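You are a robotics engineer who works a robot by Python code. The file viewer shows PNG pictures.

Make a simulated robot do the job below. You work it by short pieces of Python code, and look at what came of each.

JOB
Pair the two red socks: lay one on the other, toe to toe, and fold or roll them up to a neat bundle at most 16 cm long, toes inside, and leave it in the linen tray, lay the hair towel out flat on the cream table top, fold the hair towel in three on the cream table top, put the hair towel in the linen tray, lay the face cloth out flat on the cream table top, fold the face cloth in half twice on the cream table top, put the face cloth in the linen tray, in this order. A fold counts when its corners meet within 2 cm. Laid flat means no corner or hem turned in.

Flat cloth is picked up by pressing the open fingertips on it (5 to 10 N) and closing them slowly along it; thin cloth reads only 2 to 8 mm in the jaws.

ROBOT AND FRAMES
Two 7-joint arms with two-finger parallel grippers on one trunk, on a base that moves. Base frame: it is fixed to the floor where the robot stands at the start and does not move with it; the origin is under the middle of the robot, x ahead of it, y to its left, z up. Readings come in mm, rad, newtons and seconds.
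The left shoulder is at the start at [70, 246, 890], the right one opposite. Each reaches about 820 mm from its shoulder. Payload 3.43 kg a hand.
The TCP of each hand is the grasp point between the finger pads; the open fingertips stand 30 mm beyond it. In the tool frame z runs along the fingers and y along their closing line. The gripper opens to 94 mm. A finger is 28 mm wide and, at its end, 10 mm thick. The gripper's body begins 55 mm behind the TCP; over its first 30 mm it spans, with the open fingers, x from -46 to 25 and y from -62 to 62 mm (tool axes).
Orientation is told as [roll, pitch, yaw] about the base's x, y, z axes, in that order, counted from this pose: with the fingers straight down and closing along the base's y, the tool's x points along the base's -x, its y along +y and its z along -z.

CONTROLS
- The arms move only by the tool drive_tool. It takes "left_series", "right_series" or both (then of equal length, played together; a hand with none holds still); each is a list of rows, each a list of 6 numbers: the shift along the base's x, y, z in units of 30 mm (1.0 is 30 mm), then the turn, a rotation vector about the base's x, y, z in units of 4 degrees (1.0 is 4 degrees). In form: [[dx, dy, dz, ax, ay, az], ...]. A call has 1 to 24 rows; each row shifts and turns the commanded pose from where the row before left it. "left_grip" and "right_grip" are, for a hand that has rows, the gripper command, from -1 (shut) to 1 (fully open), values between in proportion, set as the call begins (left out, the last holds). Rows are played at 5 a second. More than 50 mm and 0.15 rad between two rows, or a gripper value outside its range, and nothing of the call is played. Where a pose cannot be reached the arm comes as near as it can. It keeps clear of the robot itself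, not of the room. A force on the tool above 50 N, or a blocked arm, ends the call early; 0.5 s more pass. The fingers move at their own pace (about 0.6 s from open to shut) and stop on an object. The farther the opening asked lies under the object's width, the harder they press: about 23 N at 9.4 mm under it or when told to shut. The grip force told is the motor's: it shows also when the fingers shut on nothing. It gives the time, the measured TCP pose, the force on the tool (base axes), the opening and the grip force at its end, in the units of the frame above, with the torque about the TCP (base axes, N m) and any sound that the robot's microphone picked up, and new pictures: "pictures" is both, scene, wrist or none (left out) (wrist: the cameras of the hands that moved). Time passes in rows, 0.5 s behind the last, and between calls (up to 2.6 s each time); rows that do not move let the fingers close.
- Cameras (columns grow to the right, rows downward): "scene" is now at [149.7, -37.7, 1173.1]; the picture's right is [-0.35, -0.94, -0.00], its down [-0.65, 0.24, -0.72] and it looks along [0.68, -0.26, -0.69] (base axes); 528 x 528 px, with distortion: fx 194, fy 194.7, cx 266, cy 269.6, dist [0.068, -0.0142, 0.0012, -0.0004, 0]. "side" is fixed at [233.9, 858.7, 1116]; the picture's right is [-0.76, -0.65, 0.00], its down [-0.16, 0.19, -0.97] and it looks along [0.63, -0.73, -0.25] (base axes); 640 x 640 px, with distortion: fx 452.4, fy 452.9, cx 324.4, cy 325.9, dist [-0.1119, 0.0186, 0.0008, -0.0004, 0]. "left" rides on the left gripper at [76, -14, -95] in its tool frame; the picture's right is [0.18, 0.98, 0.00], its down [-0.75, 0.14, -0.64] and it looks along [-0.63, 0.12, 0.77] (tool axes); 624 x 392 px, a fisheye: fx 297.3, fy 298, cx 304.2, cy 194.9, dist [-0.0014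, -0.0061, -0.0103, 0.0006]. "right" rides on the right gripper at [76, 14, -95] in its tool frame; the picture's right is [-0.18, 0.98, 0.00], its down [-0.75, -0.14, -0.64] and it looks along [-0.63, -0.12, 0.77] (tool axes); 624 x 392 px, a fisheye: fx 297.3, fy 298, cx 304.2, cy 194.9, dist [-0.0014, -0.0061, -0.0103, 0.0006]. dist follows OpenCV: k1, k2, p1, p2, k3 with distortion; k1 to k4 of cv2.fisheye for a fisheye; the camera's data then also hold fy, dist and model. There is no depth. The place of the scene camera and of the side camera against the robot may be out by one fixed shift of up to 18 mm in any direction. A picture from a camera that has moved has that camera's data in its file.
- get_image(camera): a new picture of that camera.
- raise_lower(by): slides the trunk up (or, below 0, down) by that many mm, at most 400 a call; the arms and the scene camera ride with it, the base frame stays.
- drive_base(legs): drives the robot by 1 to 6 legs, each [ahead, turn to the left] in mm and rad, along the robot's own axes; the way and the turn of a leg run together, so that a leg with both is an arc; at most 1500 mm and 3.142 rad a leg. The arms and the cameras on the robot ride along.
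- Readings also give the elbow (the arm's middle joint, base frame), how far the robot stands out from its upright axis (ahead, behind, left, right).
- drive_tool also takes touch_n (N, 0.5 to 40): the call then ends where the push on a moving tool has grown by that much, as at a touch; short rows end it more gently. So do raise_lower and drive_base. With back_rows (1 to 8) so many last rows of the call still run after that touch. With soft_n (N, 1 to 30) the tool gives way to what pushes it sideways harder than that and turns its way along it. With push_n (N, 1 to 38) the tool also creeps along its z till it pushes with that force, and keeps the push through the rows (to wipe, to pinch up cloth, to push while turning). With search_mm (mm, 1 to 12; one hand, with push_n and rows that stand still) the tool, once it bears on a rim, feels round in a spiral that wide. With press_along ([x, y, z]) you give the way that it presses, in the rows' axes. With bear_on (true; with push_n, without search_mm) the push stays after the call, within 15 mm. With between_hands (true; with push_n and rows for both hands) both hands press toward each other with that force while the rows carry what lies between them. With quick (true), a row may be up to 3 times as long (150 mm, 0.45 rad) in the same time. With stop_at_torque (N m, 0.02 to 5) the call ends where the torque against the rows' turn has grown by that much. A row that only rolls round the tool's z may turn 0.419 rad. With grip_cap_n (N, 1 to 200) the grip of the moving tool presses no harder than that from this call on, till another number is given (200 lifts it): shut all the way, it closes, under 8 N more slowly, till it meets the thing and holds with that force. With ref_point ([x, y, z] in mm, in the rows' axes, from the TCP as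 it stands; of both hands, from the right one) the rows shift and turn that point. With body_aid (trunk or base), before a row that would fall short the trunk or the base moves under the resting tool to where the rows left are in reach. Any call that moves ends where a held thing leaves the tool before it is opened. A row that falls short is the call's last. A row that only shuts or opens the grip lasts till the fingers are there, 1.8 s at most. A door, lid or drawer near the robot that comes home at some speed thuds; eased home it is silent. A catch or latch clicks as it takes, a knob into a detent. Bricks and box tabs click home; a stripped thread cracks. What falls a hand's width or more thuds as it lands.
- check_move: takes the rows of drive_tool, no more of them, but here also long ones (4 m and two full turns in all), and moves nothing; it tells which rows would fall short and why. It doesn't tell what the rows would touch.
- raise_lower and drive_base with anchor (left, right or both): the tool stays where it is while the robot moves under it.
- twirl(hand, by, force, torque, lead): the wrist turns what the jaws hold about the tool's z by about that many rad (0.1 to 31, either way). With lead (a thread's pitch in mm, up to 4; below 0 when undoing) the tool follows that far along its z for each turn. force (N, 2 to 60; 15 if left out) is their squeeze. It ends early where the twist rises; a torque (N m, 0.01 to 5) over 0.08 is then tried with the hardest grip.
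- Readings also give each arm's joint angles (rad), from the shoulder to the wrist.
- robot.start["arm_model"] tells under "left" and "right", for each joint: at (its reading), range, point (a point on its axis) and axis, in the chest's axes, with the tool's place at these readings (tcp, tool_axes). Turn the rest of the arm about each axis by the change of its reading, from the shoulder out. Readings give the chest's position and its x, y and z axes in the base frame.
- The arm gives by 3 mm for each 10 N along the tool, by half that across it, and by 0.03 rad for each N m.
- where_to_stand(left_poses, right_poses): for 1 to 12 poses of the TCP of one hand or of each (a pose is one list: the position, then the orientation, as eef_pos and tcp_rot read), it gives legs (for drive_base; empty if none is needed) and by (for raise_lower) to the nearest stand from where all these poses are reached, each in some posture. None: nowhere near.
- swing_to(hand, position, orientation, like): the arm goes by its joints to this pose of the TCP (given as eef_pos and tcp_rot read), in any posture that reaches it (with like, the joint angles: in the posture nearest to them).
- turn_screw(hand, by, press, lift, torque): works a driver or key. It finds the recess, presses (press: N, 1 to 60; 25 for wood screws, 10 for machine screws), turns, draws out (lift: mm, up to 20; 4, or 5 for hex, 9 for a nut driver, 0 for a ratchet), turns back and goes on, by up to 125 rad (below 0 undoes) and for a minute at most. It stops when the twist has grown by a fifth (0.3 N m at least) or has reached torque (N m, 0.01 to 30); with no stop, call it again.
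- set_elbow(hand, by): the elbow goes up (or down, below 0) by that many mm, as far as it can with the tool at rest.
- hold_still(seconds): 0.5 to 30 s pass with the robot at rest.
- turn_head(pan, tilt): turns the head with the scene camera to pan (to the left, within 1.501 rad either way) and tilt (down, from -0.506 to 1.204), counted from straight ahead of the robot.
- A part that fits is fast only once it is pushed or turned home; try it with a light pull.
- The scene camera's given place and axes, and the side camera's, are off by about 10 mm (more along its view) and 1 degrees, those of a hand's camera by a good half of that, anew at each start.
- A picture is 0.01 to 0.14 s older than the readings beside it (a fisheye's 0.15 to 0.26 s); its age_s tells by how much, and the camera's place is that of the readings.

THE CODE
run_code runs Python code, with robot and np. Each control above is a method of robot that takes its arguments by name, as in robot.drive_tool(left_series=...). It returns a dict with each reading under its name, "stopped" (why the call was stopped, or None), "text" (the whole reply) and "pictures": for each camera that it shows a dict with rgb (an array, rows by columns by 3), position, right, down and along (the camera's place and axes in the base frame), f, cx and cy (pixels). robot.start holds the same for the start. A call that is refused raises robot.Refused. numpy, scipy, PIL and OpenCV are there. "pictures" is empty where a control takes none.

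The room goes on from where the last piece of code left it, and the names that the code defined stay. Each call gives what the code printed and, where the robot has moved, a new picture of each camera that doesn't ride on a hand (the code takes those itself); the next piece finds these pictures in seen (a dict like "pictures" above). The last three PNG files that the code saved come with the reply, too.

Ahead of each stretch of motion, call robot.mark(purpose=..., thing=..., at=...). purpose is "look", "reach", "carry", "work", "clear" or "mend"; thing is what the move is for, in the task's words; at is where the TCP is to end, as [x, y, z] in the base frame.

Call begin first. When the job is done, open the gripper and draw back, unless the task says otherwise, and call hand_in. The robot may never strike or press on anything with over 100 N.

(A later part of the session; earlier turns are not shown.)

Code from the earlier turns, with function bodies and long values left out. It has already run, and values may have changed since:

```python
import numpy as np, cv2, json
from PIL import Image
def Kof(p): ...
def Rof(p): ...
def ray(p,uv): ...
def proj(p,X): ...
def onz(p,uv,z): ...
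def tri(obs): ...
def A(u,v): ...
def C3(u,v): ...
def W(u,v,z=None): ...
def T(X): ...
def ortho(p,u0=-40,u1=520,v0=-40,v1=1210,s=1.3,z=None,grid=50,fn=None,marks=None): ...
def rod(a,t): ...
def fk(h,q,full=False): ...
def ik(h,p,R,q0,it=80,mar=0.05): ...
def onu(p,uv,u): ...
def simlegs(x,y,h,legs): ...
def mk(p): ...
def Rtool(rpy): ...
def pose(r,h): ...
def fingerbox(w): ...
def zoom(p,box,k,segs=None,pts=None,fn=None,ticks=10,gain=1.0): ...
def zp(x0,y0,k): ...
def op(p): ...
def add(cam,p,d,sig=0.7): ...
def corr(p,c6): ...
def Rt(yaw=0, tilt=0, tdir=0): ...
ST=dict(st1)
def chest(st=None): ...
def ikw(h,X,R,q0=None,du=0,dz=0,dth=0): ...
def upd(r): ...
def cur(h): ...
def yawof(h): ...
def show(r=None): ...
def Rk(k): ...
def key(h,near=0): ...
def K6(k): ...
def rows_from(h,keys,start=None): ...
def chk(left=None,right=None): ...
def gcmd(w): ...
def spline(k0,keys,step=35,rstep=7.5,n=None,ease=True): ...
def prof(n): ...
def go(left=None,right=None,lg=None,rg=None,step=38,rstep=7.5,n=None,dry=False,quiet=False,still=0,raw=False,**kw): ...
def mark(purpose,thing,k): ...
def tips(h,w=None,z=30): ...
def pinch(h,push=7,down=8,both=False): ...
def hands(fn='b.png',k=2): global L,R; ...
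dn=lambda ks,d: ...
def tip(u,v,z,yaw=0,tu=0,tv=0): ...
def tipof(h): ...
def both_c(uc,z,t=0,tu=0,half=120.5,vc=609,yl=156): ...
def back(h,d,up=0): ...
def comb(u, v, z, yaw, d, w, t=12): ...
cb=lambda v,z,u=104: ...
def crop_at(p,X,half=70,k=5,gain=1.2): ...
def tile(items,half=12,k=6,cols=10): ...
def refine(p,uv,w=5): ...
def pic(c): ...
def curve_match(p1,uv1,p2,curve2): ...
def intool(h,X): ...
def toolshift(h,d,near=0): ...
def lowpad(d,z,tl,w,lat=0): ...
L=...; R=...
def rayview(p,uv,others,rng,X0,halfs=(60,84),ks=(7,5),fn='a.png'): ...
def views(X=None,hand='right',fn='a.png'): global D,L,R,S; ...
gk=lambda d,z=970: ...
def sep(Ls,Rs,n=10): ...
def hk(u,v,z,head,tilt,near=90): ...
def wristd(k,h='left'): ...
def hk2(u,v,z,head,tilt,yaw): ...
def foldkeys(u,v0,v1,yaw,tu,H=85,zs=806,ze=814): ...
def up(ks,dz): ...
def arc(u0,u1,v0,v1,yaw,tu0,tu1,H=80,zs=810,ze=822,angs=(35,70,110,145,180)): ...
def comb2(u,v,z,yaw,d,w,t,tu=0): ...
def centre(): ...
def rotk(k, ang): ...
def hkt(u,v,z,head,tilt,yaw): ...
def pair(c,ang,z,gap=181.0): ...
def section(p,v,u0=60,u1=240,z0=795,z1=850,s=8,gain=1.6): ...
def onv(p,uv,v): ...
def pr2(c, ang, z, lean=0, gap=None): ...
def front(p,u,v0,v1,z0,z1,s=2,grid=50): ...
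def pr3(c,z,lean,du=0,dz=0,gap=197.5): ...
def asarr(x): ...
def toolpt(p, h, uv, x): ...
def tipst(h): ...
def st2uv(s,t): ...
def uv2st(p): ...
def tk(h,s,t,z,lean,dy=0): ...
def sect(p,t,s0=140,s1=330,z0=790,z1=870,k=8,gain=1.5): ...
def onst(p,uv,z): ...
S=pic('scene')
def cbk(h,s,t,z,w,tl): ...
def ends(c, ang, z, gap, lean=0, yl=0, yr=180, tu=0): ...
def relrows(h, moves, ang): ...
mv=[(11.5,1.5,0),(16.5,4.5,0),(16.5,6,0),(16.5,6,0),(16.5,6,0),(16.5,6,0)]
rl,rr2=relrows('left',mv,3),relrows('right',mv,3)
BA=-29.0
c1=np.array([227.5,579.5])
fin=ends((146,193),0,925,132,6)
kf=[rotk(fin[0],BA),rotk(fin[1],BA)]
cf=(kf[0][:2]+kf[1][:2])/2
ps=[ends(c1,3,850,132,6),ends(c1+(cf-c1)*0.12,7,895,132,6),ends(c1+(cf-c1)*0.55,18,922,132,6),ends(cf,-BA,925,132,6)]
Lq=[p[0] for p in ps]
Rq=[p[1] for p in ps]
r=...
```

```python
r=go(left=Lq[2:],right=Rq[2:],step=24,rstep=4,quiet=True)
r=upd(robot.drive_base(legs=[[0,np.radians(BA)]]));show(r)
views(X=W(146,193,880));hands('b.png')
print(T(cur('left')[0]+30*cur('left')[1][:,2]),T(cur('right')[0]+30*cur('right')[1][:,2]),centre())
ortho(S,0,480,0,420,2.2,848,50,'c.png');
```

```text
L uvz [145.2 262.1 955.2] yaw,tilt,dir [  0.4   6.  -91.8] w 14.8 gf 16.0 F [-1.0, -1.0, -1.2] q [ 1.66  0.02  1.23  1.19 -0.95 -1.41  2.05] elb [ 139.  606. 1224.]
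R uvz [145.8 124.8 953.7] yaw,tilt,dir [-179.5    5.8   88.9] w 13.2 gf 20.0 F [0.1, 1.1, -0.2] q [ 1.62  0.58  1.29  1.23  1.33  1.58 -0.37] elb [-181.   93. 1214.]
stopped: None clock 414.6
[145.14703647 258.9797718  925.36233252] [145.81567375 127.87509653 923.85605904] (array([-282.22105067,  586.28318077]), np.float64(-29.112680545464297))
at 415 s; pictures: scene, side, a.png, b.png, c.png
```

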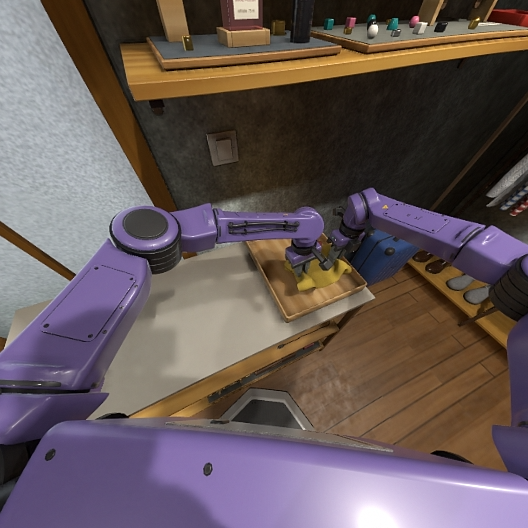

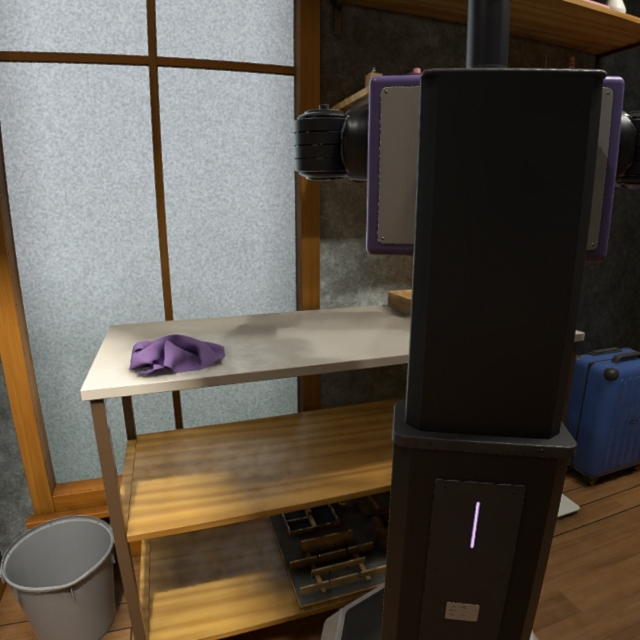

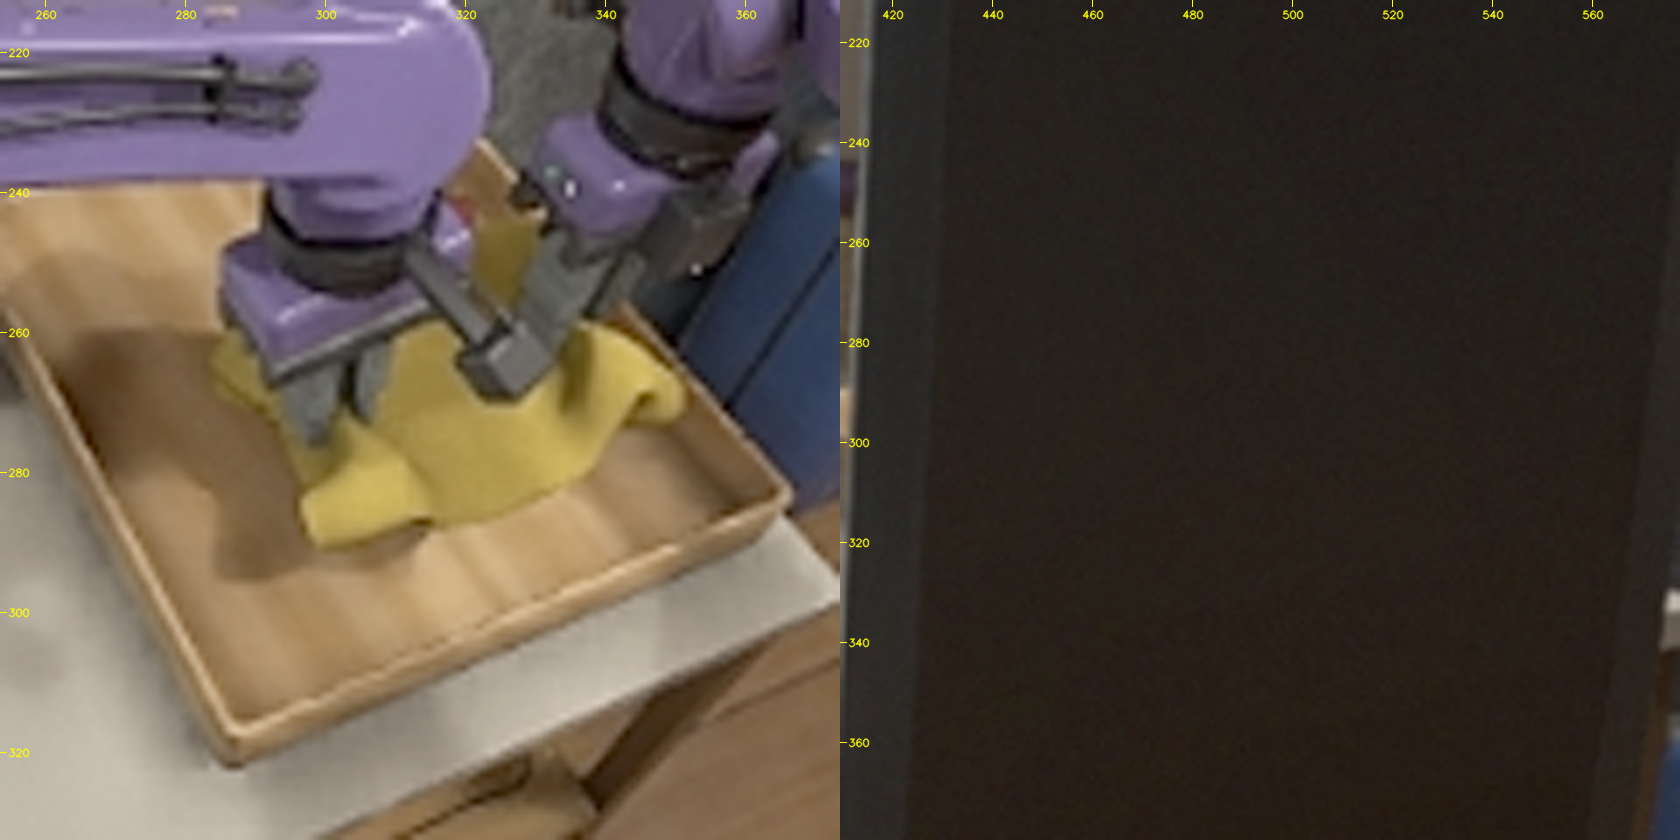

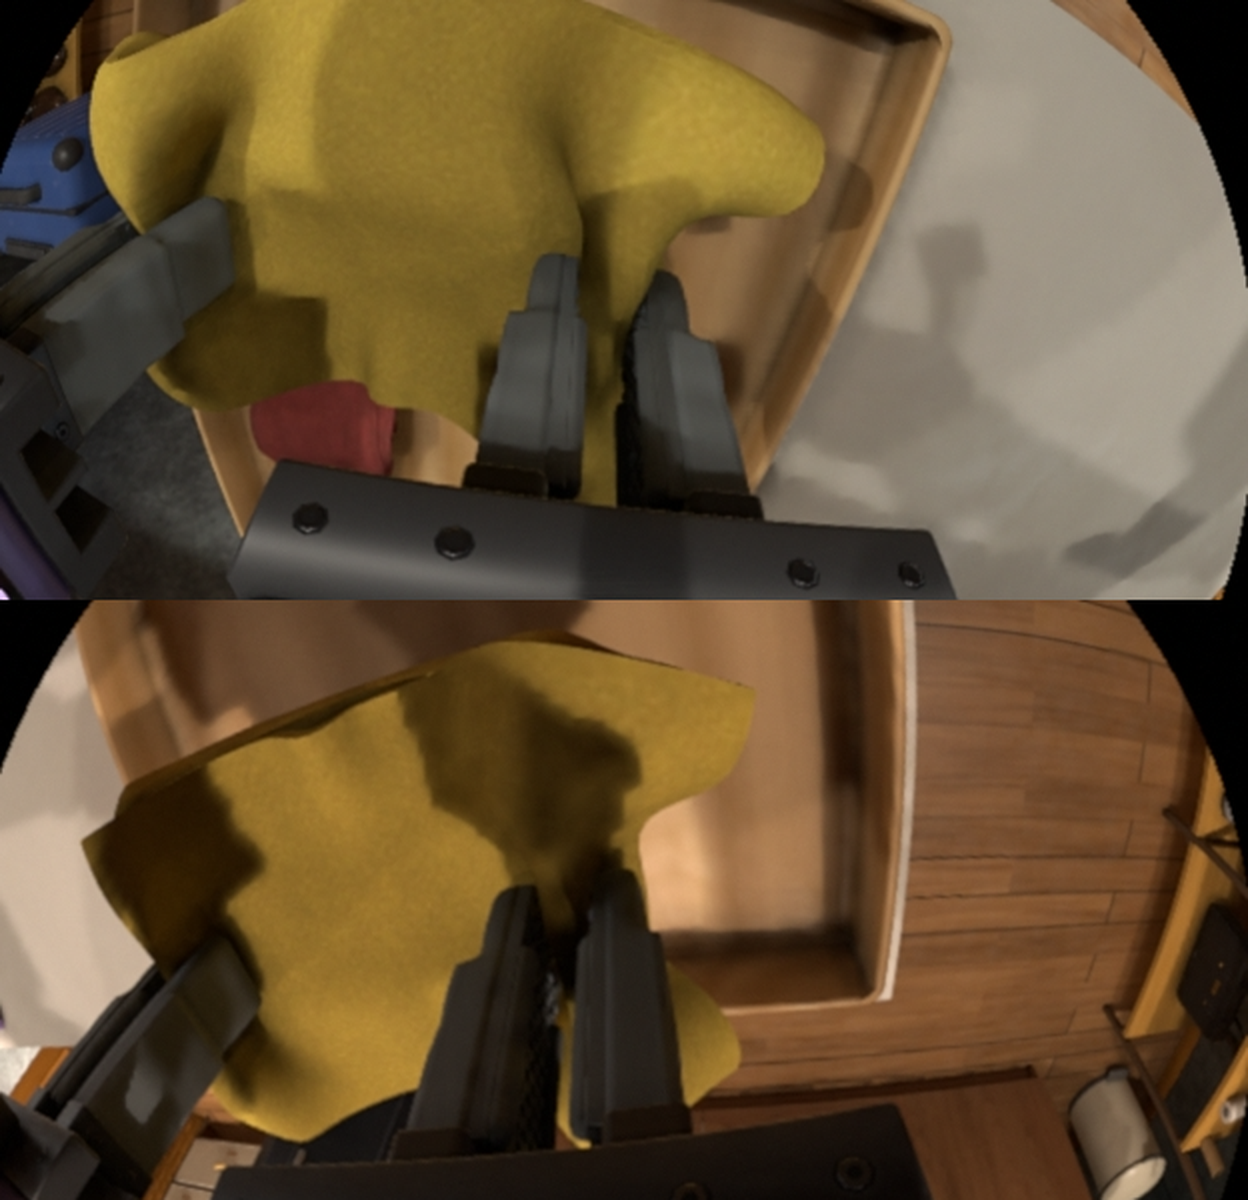

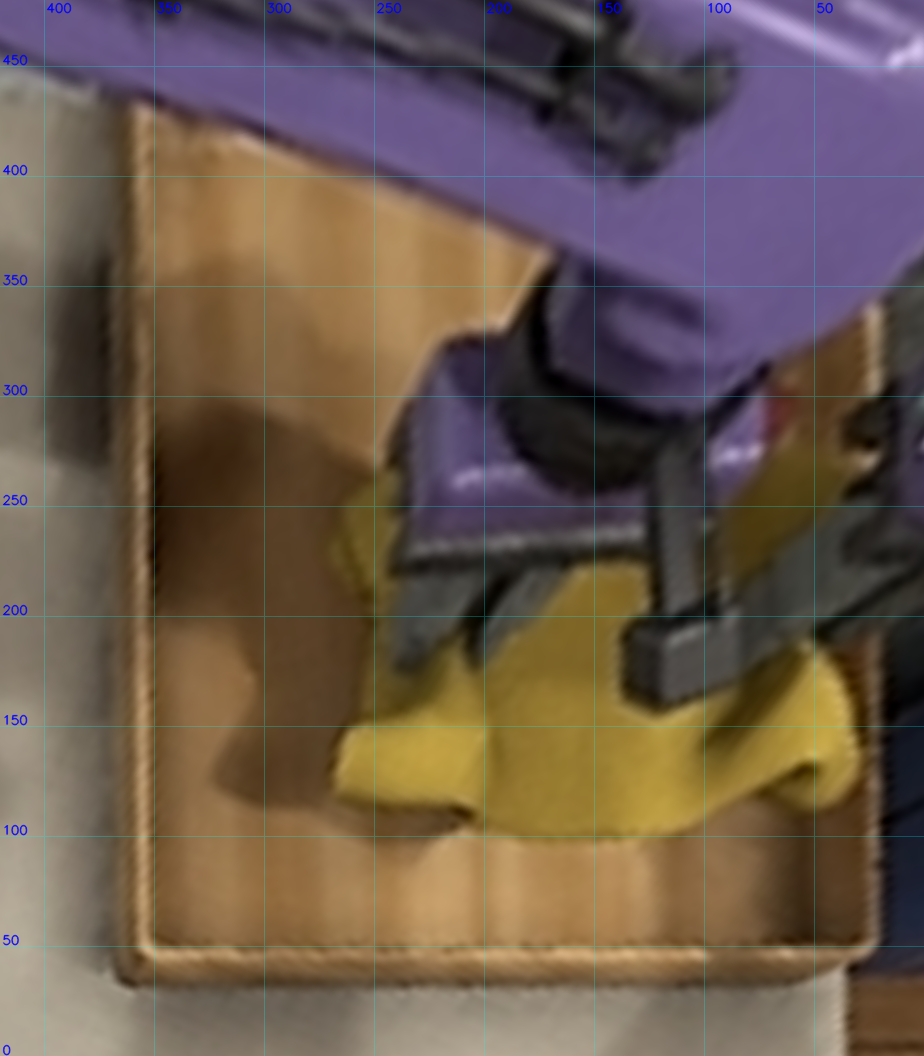

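```python
ps=[ends((145,193),0,842,131.5,6),ends((145,193),0,825,127,6)]
r=go(left=[p[0] for p in ps],right=[p[1] for p in ps],step=18,dry=True)
if 'every row' in r['text']:
    r=go(left=[p[0] for p in ps],right=[p[1] for p in ps],step=18,quiet=True)
    r=upd(robot.drive_tool(left_series=[[0,0,-0.1,0,0,0]]*5,right_series=[[0,0,-0.1,0,0,0]]*5,touch_n=3));show(r)
    views(X=W(146,193,820));hands('b.png')
```

```text
7 rows: every row is in reach
L uvz [147.1 259.8 849.2] yaw,tilt,dir [ -0.1   6.  -90.1] w 14.7 gf 15.7 F [-0.2, -0.4, 1.9] q [ 1.46 -0.08  1.14  1.   -1.09 -1.23  1.92] elb [ 121.  586. 1171.]
R uvz [145.7 127.7 851.5] yaw,tilt,dir [179.9   6.1  88.2] w 13.2 gf 20.4 F [-0.4, -0.5, 2.3] q [ 1.41  0.5   1.28  1.08  1.34  1.39 -0.35] elb [-169.  110. 1162.]
stopped: stopped in row 4 (right hand): the force on the tool changed by as much as was asked; the commanded pose now lies on the row's line, as far along as the tool got clock 418.0
left joints allow a turn about the tool's z of: [4.887, -1.396]
right joints allow a turn about the tool's z of: [3.491, -2.618]
stopped in row 4 (right hand): the force on the tool changed by as much as was asked; the commanded pose now lies on the row's line, as far along as the tool got
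at 418 s; pictures: scene, side, a.png, b.png
```

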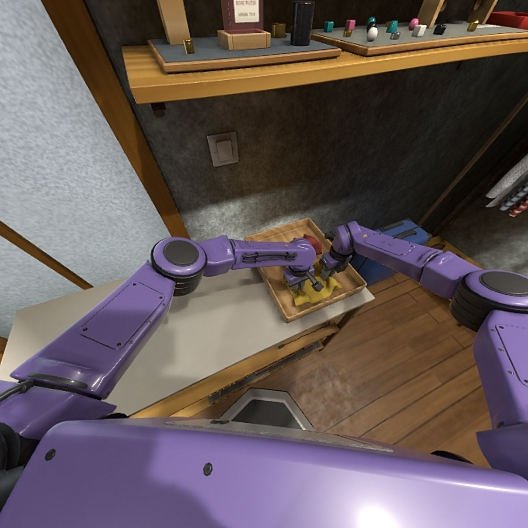

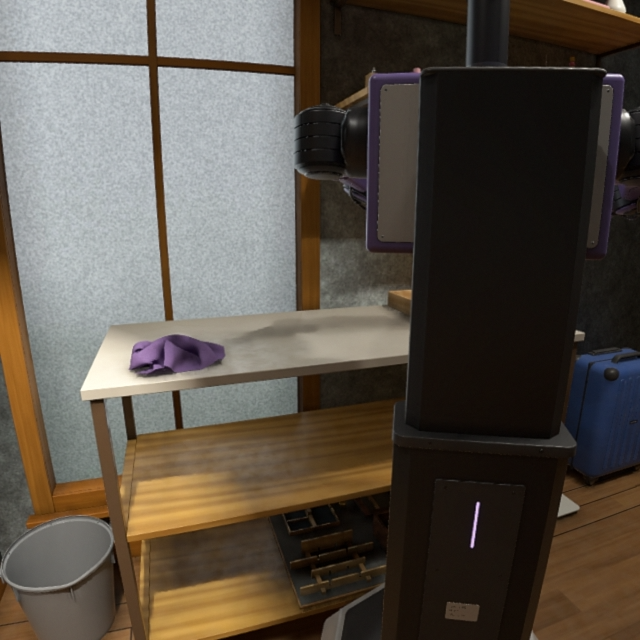

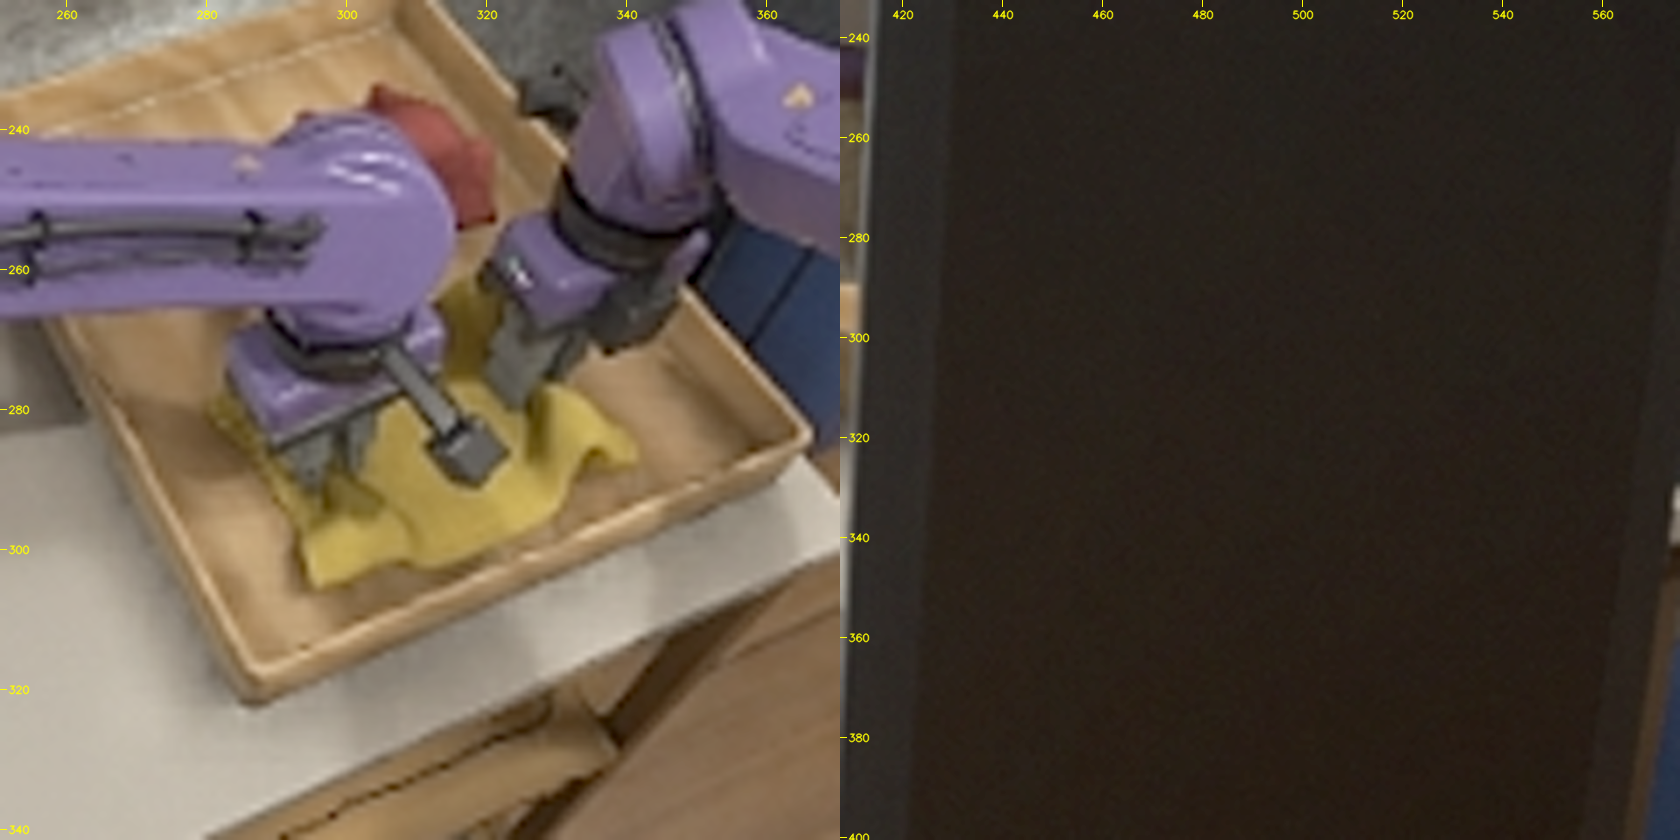

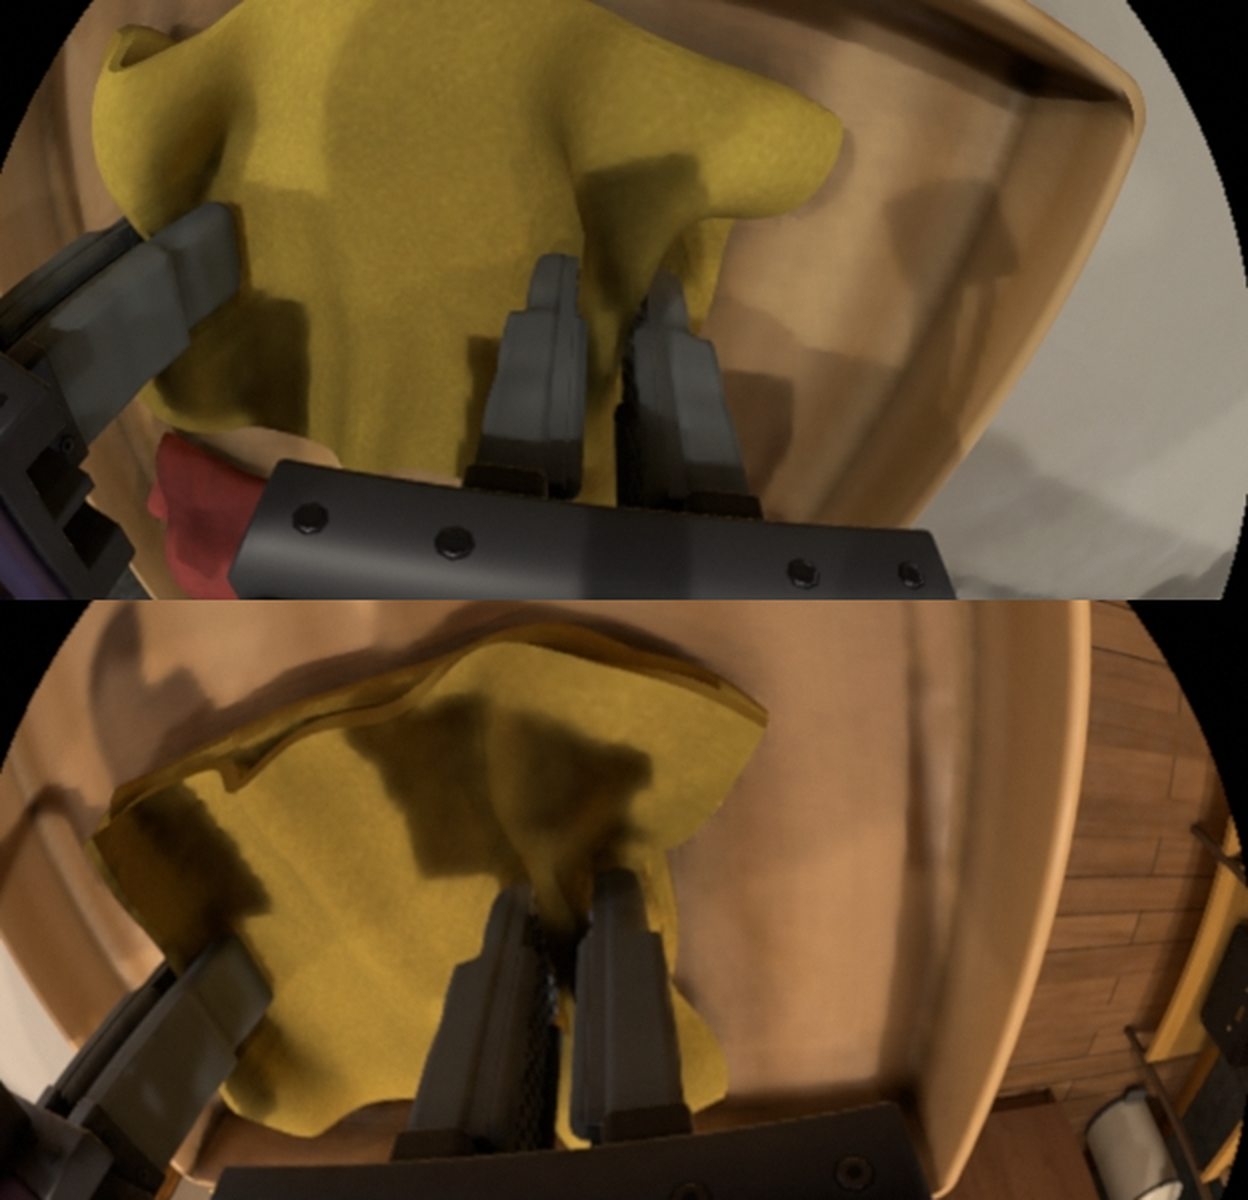

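```python
mark('work','hair towel',ends((145,193),0,818,182,0)[0])
mv=[(0,0,0),(0,0,0),(-2,-1,0),(-2,-1,0)]
r=upd(robot.drive_tool(left_series=relrows('left',mv,0),right_series=relrows('right',mv,0),push_n=6,bear_on=True));show(r)
mv=[(-8,-3,0),(-12,-4.5,0),(-12,-4.5,0)]
r=upd(robot.drive_tool(left_series=relrows('left',mv,0),right_series=relrows('right',mv,0),left_grip=gcmd(38),right_grip=gcmd(37),push_n=6,bear_on=True,grip_cap_n=22));show(r)
views(X=W(146,193,820));hands('b.png')
```

```text
L uvz [145.5 262.1 848.5] yaw,tilt,dir [  0.1   5.6 -92.3] w 14.7 gf 15.8 F [0.1, -0.7, 3.4] q [ 1.46 -0.08  1.13  1.   -1.08 -1.24  1.92] elb [ 123.  586. 1171.]
R uvz [144.6 127.7 849.3] yaw,tilt,dir [179.9   4.9  87.8] w 13.3 gf 20.2 F [-0.1, 1.0, 4.4] q [ 1.41  0.49  1.28  1.08  1.32  1.39 -0.34] elb [-167.  109. 1164.]
stopped: None clock 419.1
left joints allow a turn about the tool's z of: [4.887, -1.396]
right joints allow a turn about the tool's z of: [3.316, -2.618]
L uvz [145.4 270.4 847.3] yaw,tilt,dir [   0.2    1.  -107.1] w 37.9 gf 0.1 F [-0.7, -1.1, 3.6] q [ 1.46 -0.11  1.12  0.96 -1.02 -1.34  1.94] elb [ 112.  579. 1170.]
R uvz [144.4 117.1 848.3] yaw,tilt,dir [-179.9    0.6   90.1] w 37.2 gf 0.6 F [0.3, 0.3, 2.3] q [ 1.43  0.49  1.24  1.1   1.26  1.37 -0.29] elb [-166.  110. 1168.]
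stopped: None clock 420.3
left joints allow a turn about the tool's z of: [4.887, -1.396]
right joints allow a turn about the tool's z of: [3.316, -2.618]
at 421 s; pictures: scene, side, a.png, b.png
```

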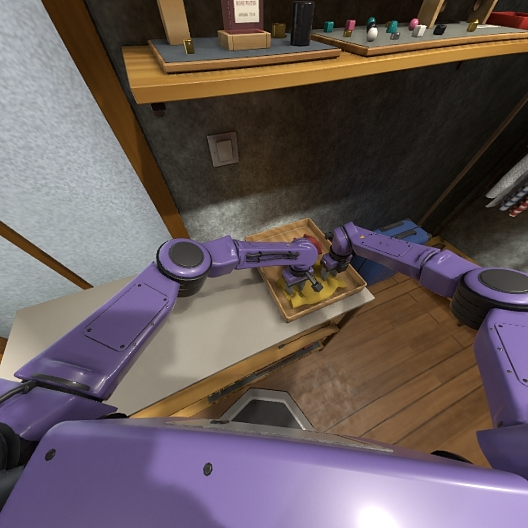

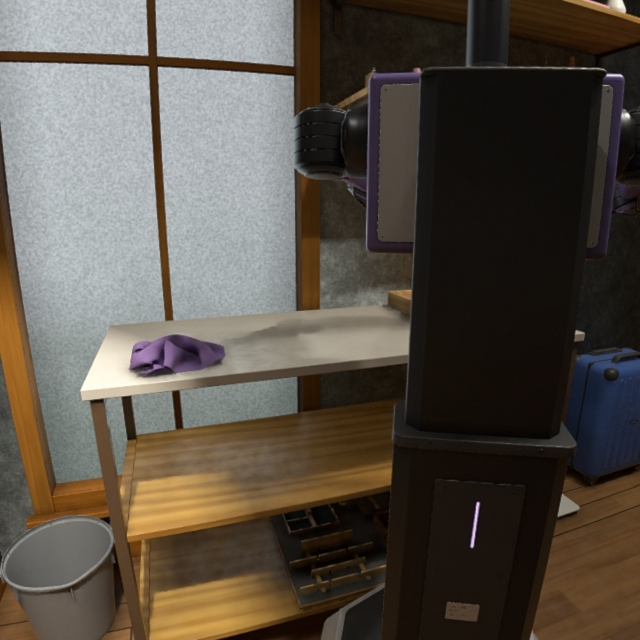

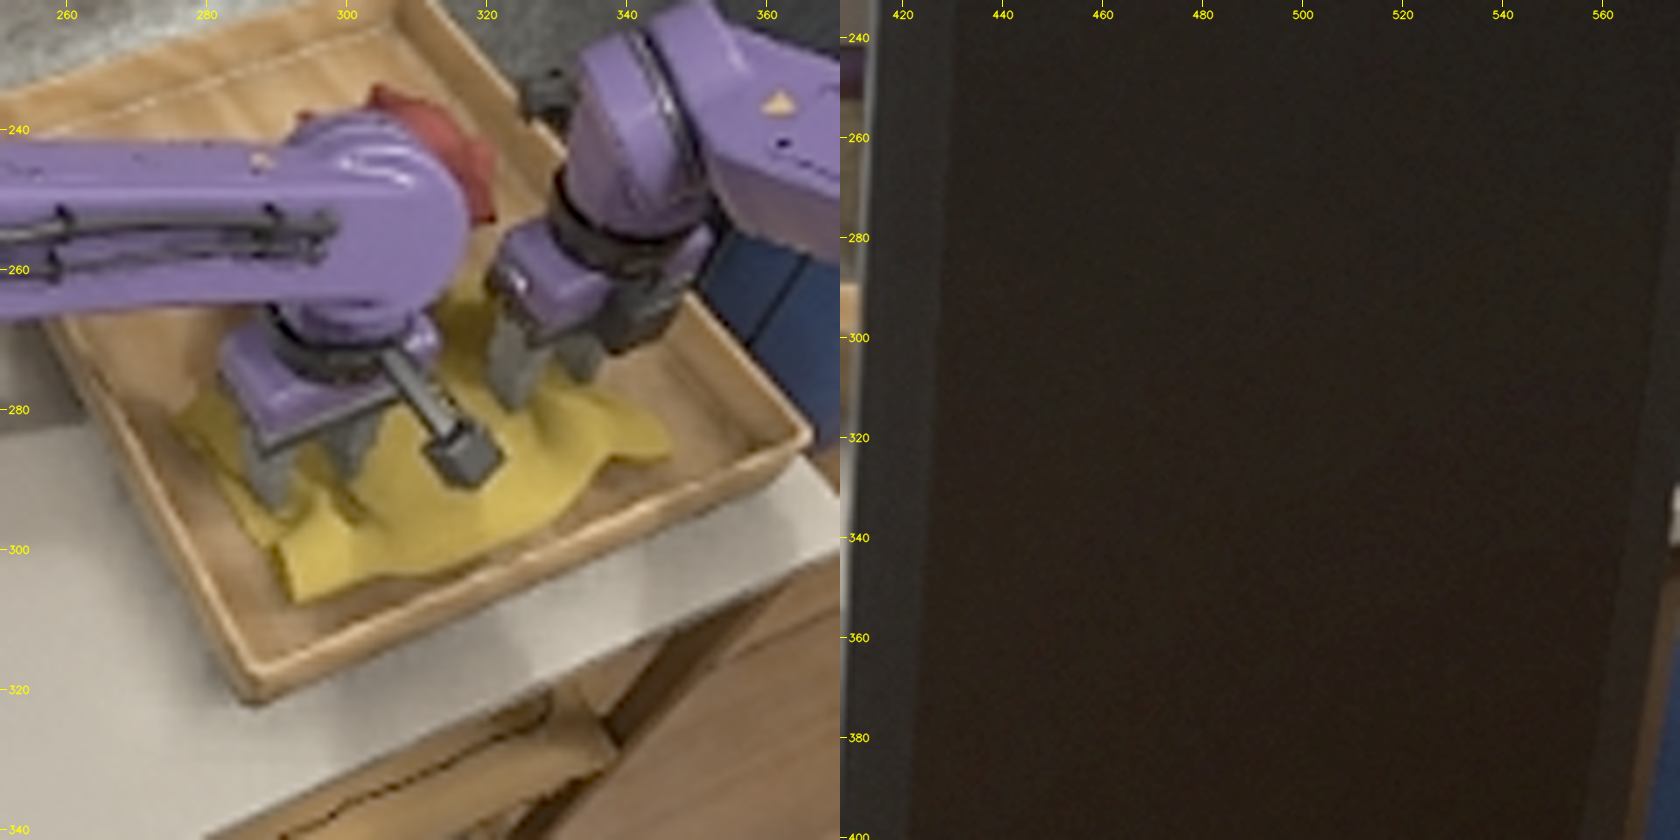

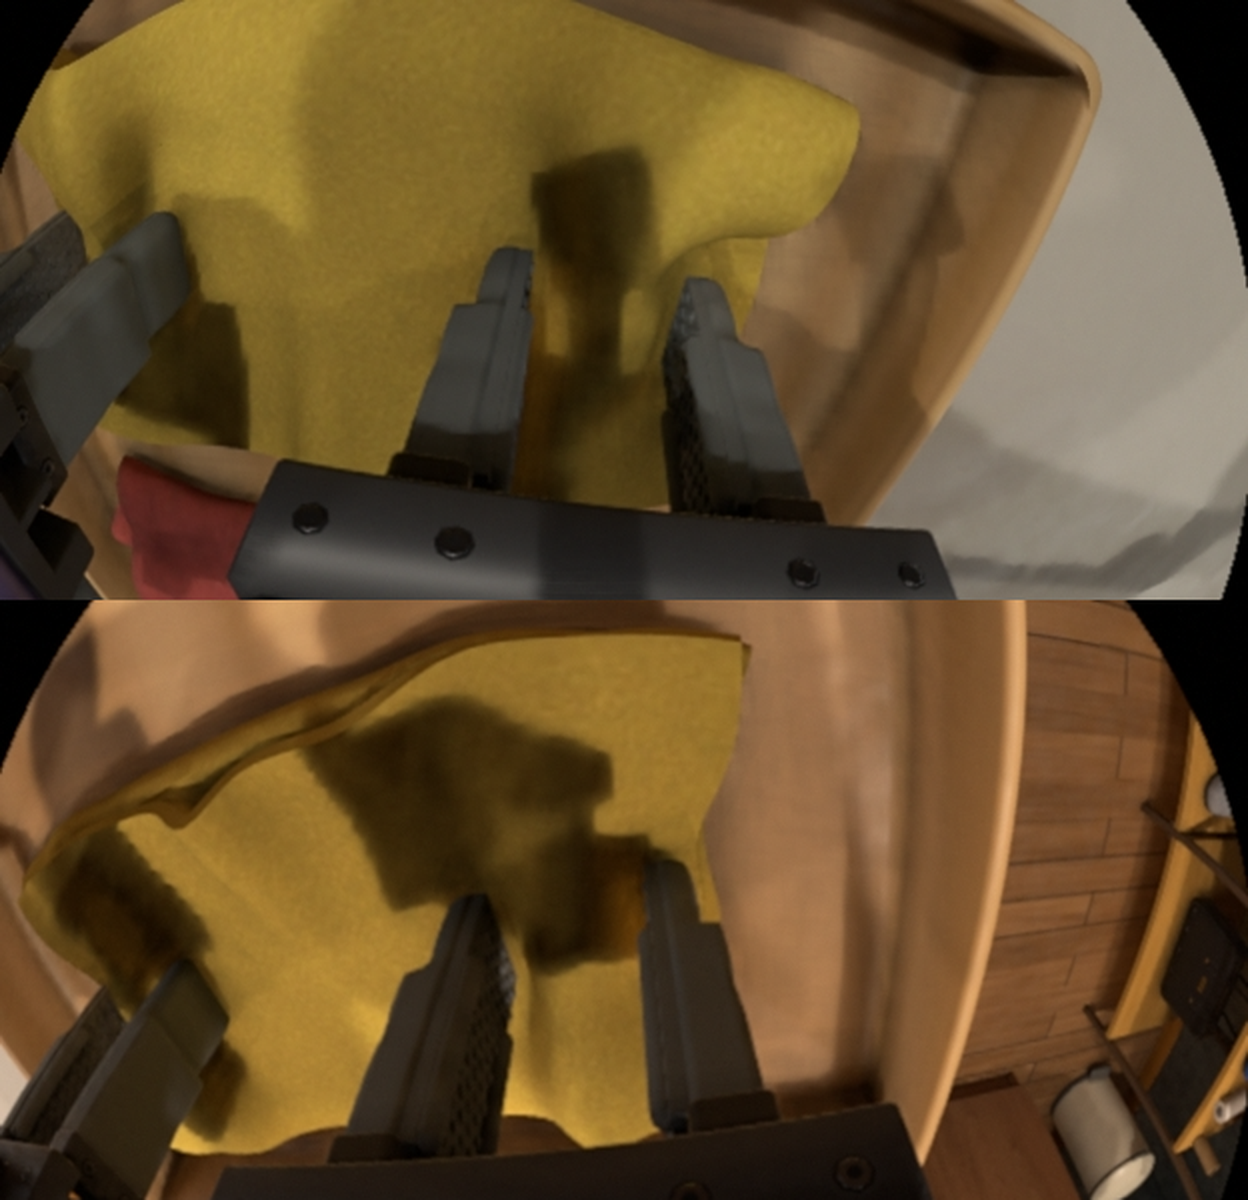

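```python
mv=[(-9,-0.8,0),(-14,-0.8,0),(-14,-0.8,0),(-14,-0.8,0)]
r=upd(robot.drive_tool(left_series=relrows('left',mv,0),right_series=relrows('right',mv,0),left_grip=gcmd(61),right_grip=gcmd(62),push_n=6,grip_cap_n=22));show(r)
views(X=W(146,193,820));hands('b.png')
```

```text
L uvz [145.6 283.5 845.9] yaw,tilt,dir [ 2.000e-01  1.000e-01 -1.533e+02] w 60.7 gf 0.7 F [-1.0, -2.3, 3.8] q [ 1.48 -0.08  1.1   1.02 -1.02 -1.33  1.96] elb [ 124.  588. 1174.]
R uvz [145.7 104.9 846.4] yaw,tilt,dir [180.    0.2 -18.5] w 62.7 gf 0.2 F [3.1, 2.0, 4.6] q [ 1.43  0.48  1.24  1.06  1.27  1.37 -0.32] elb [-165.  111. 1169.]
stopped: None clock 421.8
left joints allow a turn about the tool's z of: [5.061, -1.396]
right joints allow a turn about the tool's z of: [3.316, -2.618]
at 422 s; pictures: scene, side, a.png, b.png
```

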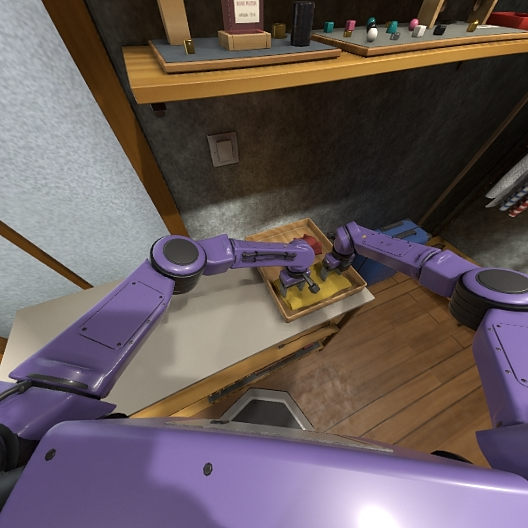

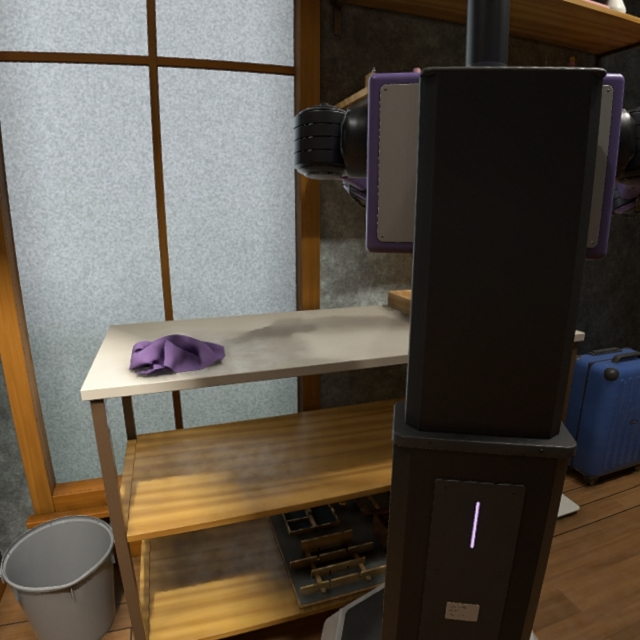

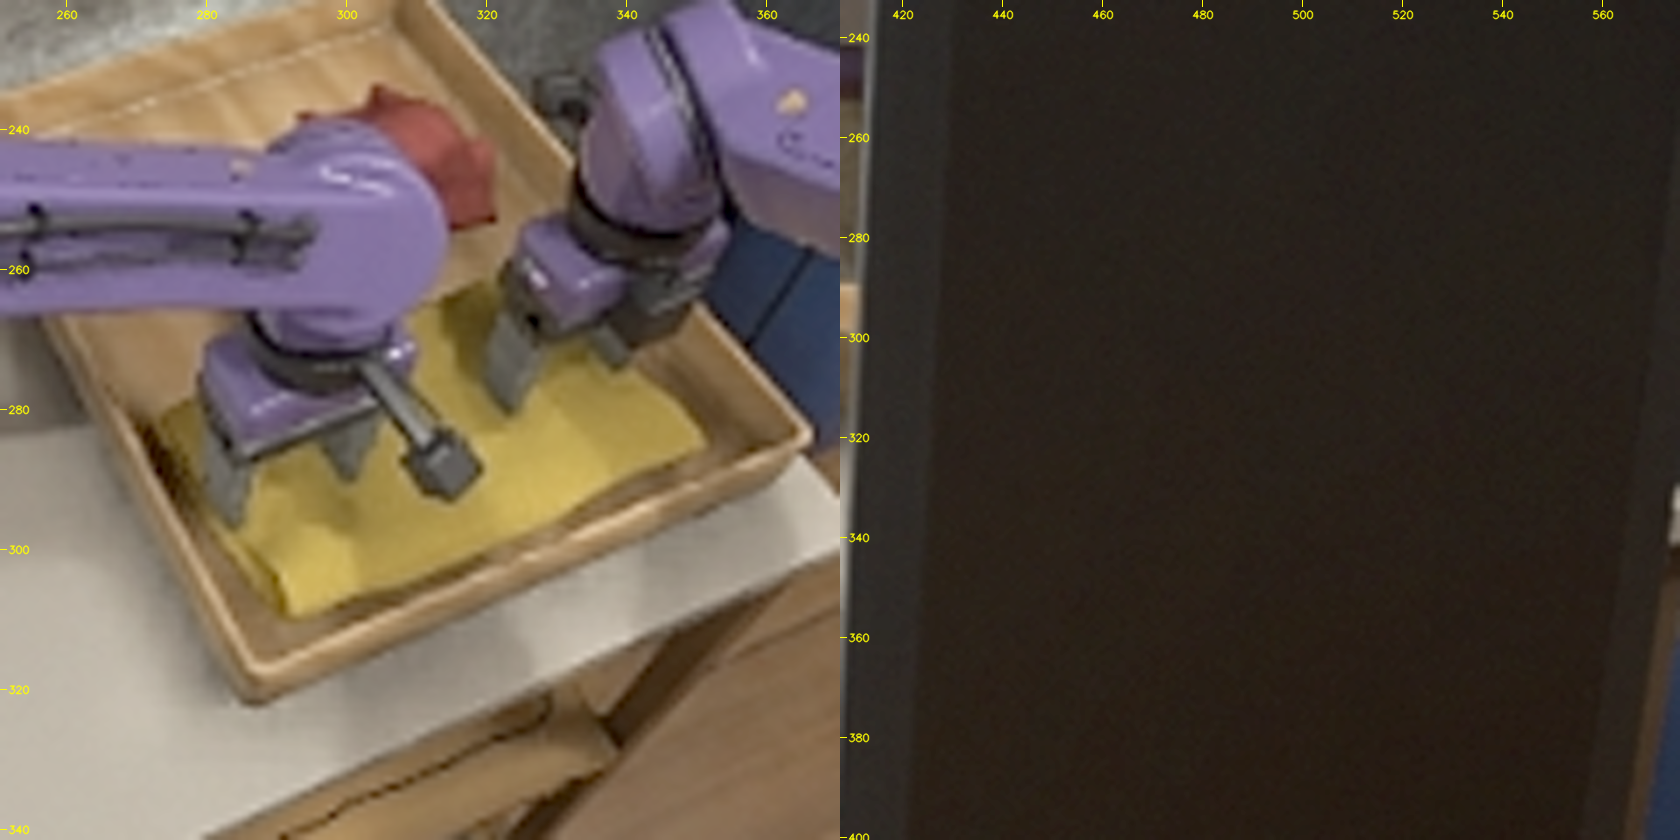

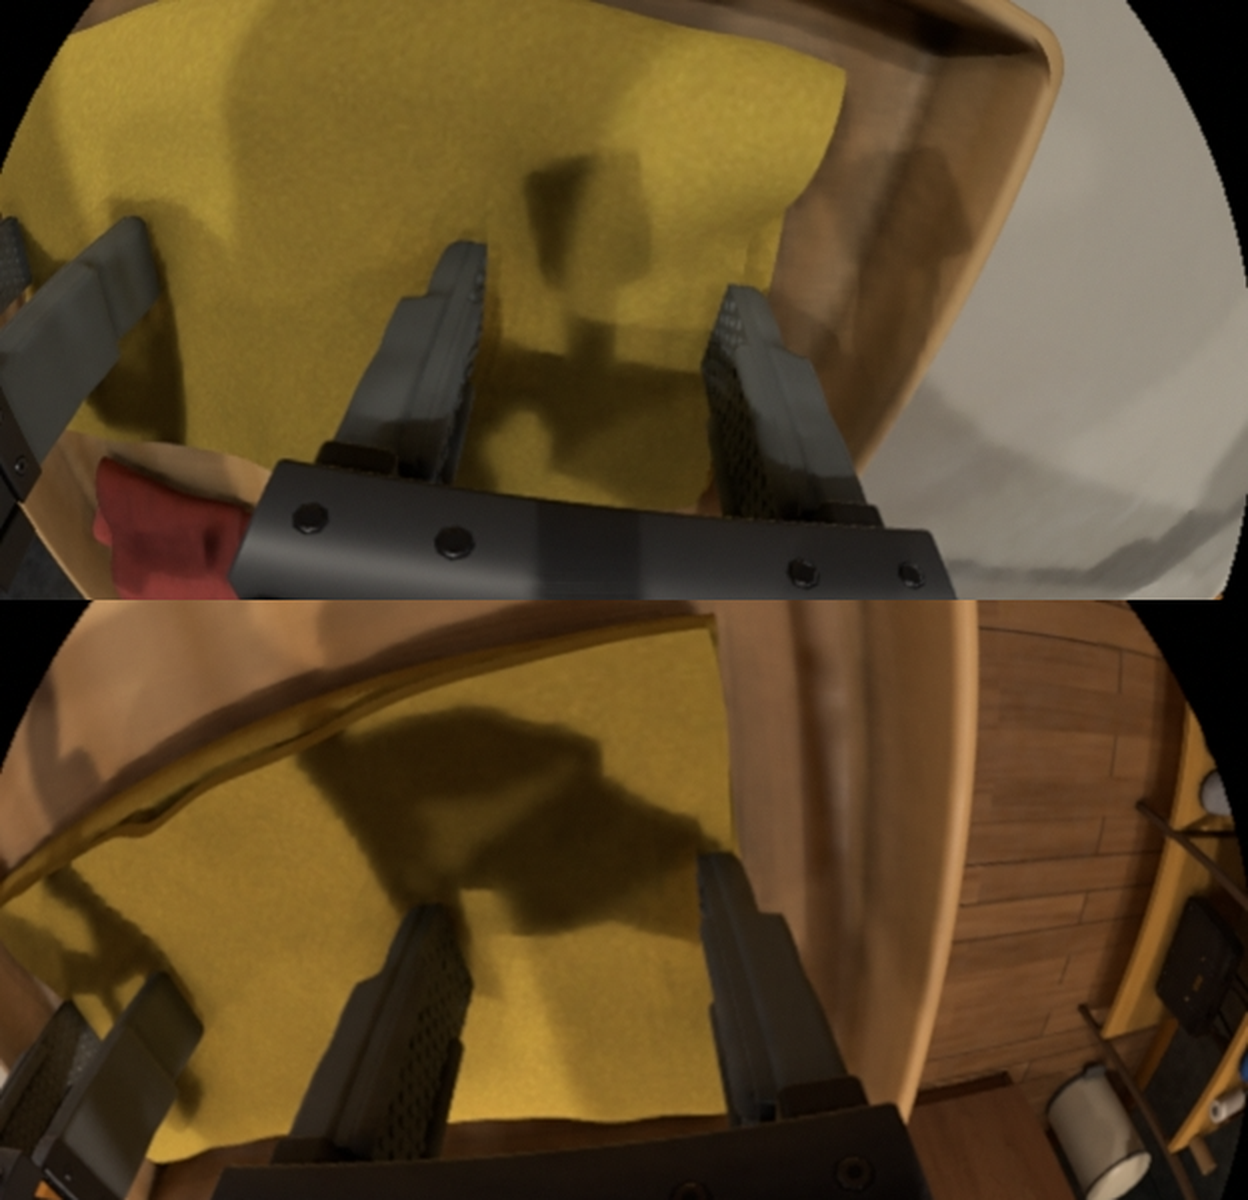

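```python
Lq=[tip(145.5,283.5,836,0,0,0),tip(146,290,858,-45,0,0),tip(147,298,862,-90,0,0)]
Rq=[tip(145.5,105,836,180,0,0),tip(146,98,858,135,0,0),tip(147,90,862,90,0,0)]
r=go(left=Lq,right=Rq,dry=True)
if 'every row' in r['text']:
    mark('clear','hair towel',Lq[-1])
    r=go(left=Lq,right=Rq,grip_cap_n=200)
    views(X=W(146,193,820));hands('b.png')
    CLO=np.array([0.,0.]);CLA=0.
    Image.fromarray(np.vstack([sect(L,326,55,245,796,866),sect(R,61,55,245,796,866,gain=1.3)])).save('c.png')
```

```text
17 rows: every row is in reach
L uvz [147.9 298.3 890. ] yaw,tilt,dir [-90.3   0.1 -26.9] w 60.7 gf 0.0 F [-0.3, 1.0, 0.9] q [ 1.48  0.06  1.29  1.21 -1.11 -1.51  0.52] elb [ 146.  618. 1176.]
R uvz [147.1  88.5 889.9] yaw,tilt,dir [89.8  0.1 89.8] w 62.4 gf 0.0 F [-0.8, 1.8, -0.1] q [1.47 0.54 1.32 1.09 1.2  1.51 1.18] elb [-173.  105. 1178.]
stopped: None clock 425.6
left joints allow a turn about the tool's z of: [3.491, -2.967]
right joints allow a turn about the tool's z of: [1.92, -4.189]
at 426 s; pictures: scene, side, a.png, b.png, c.png
```

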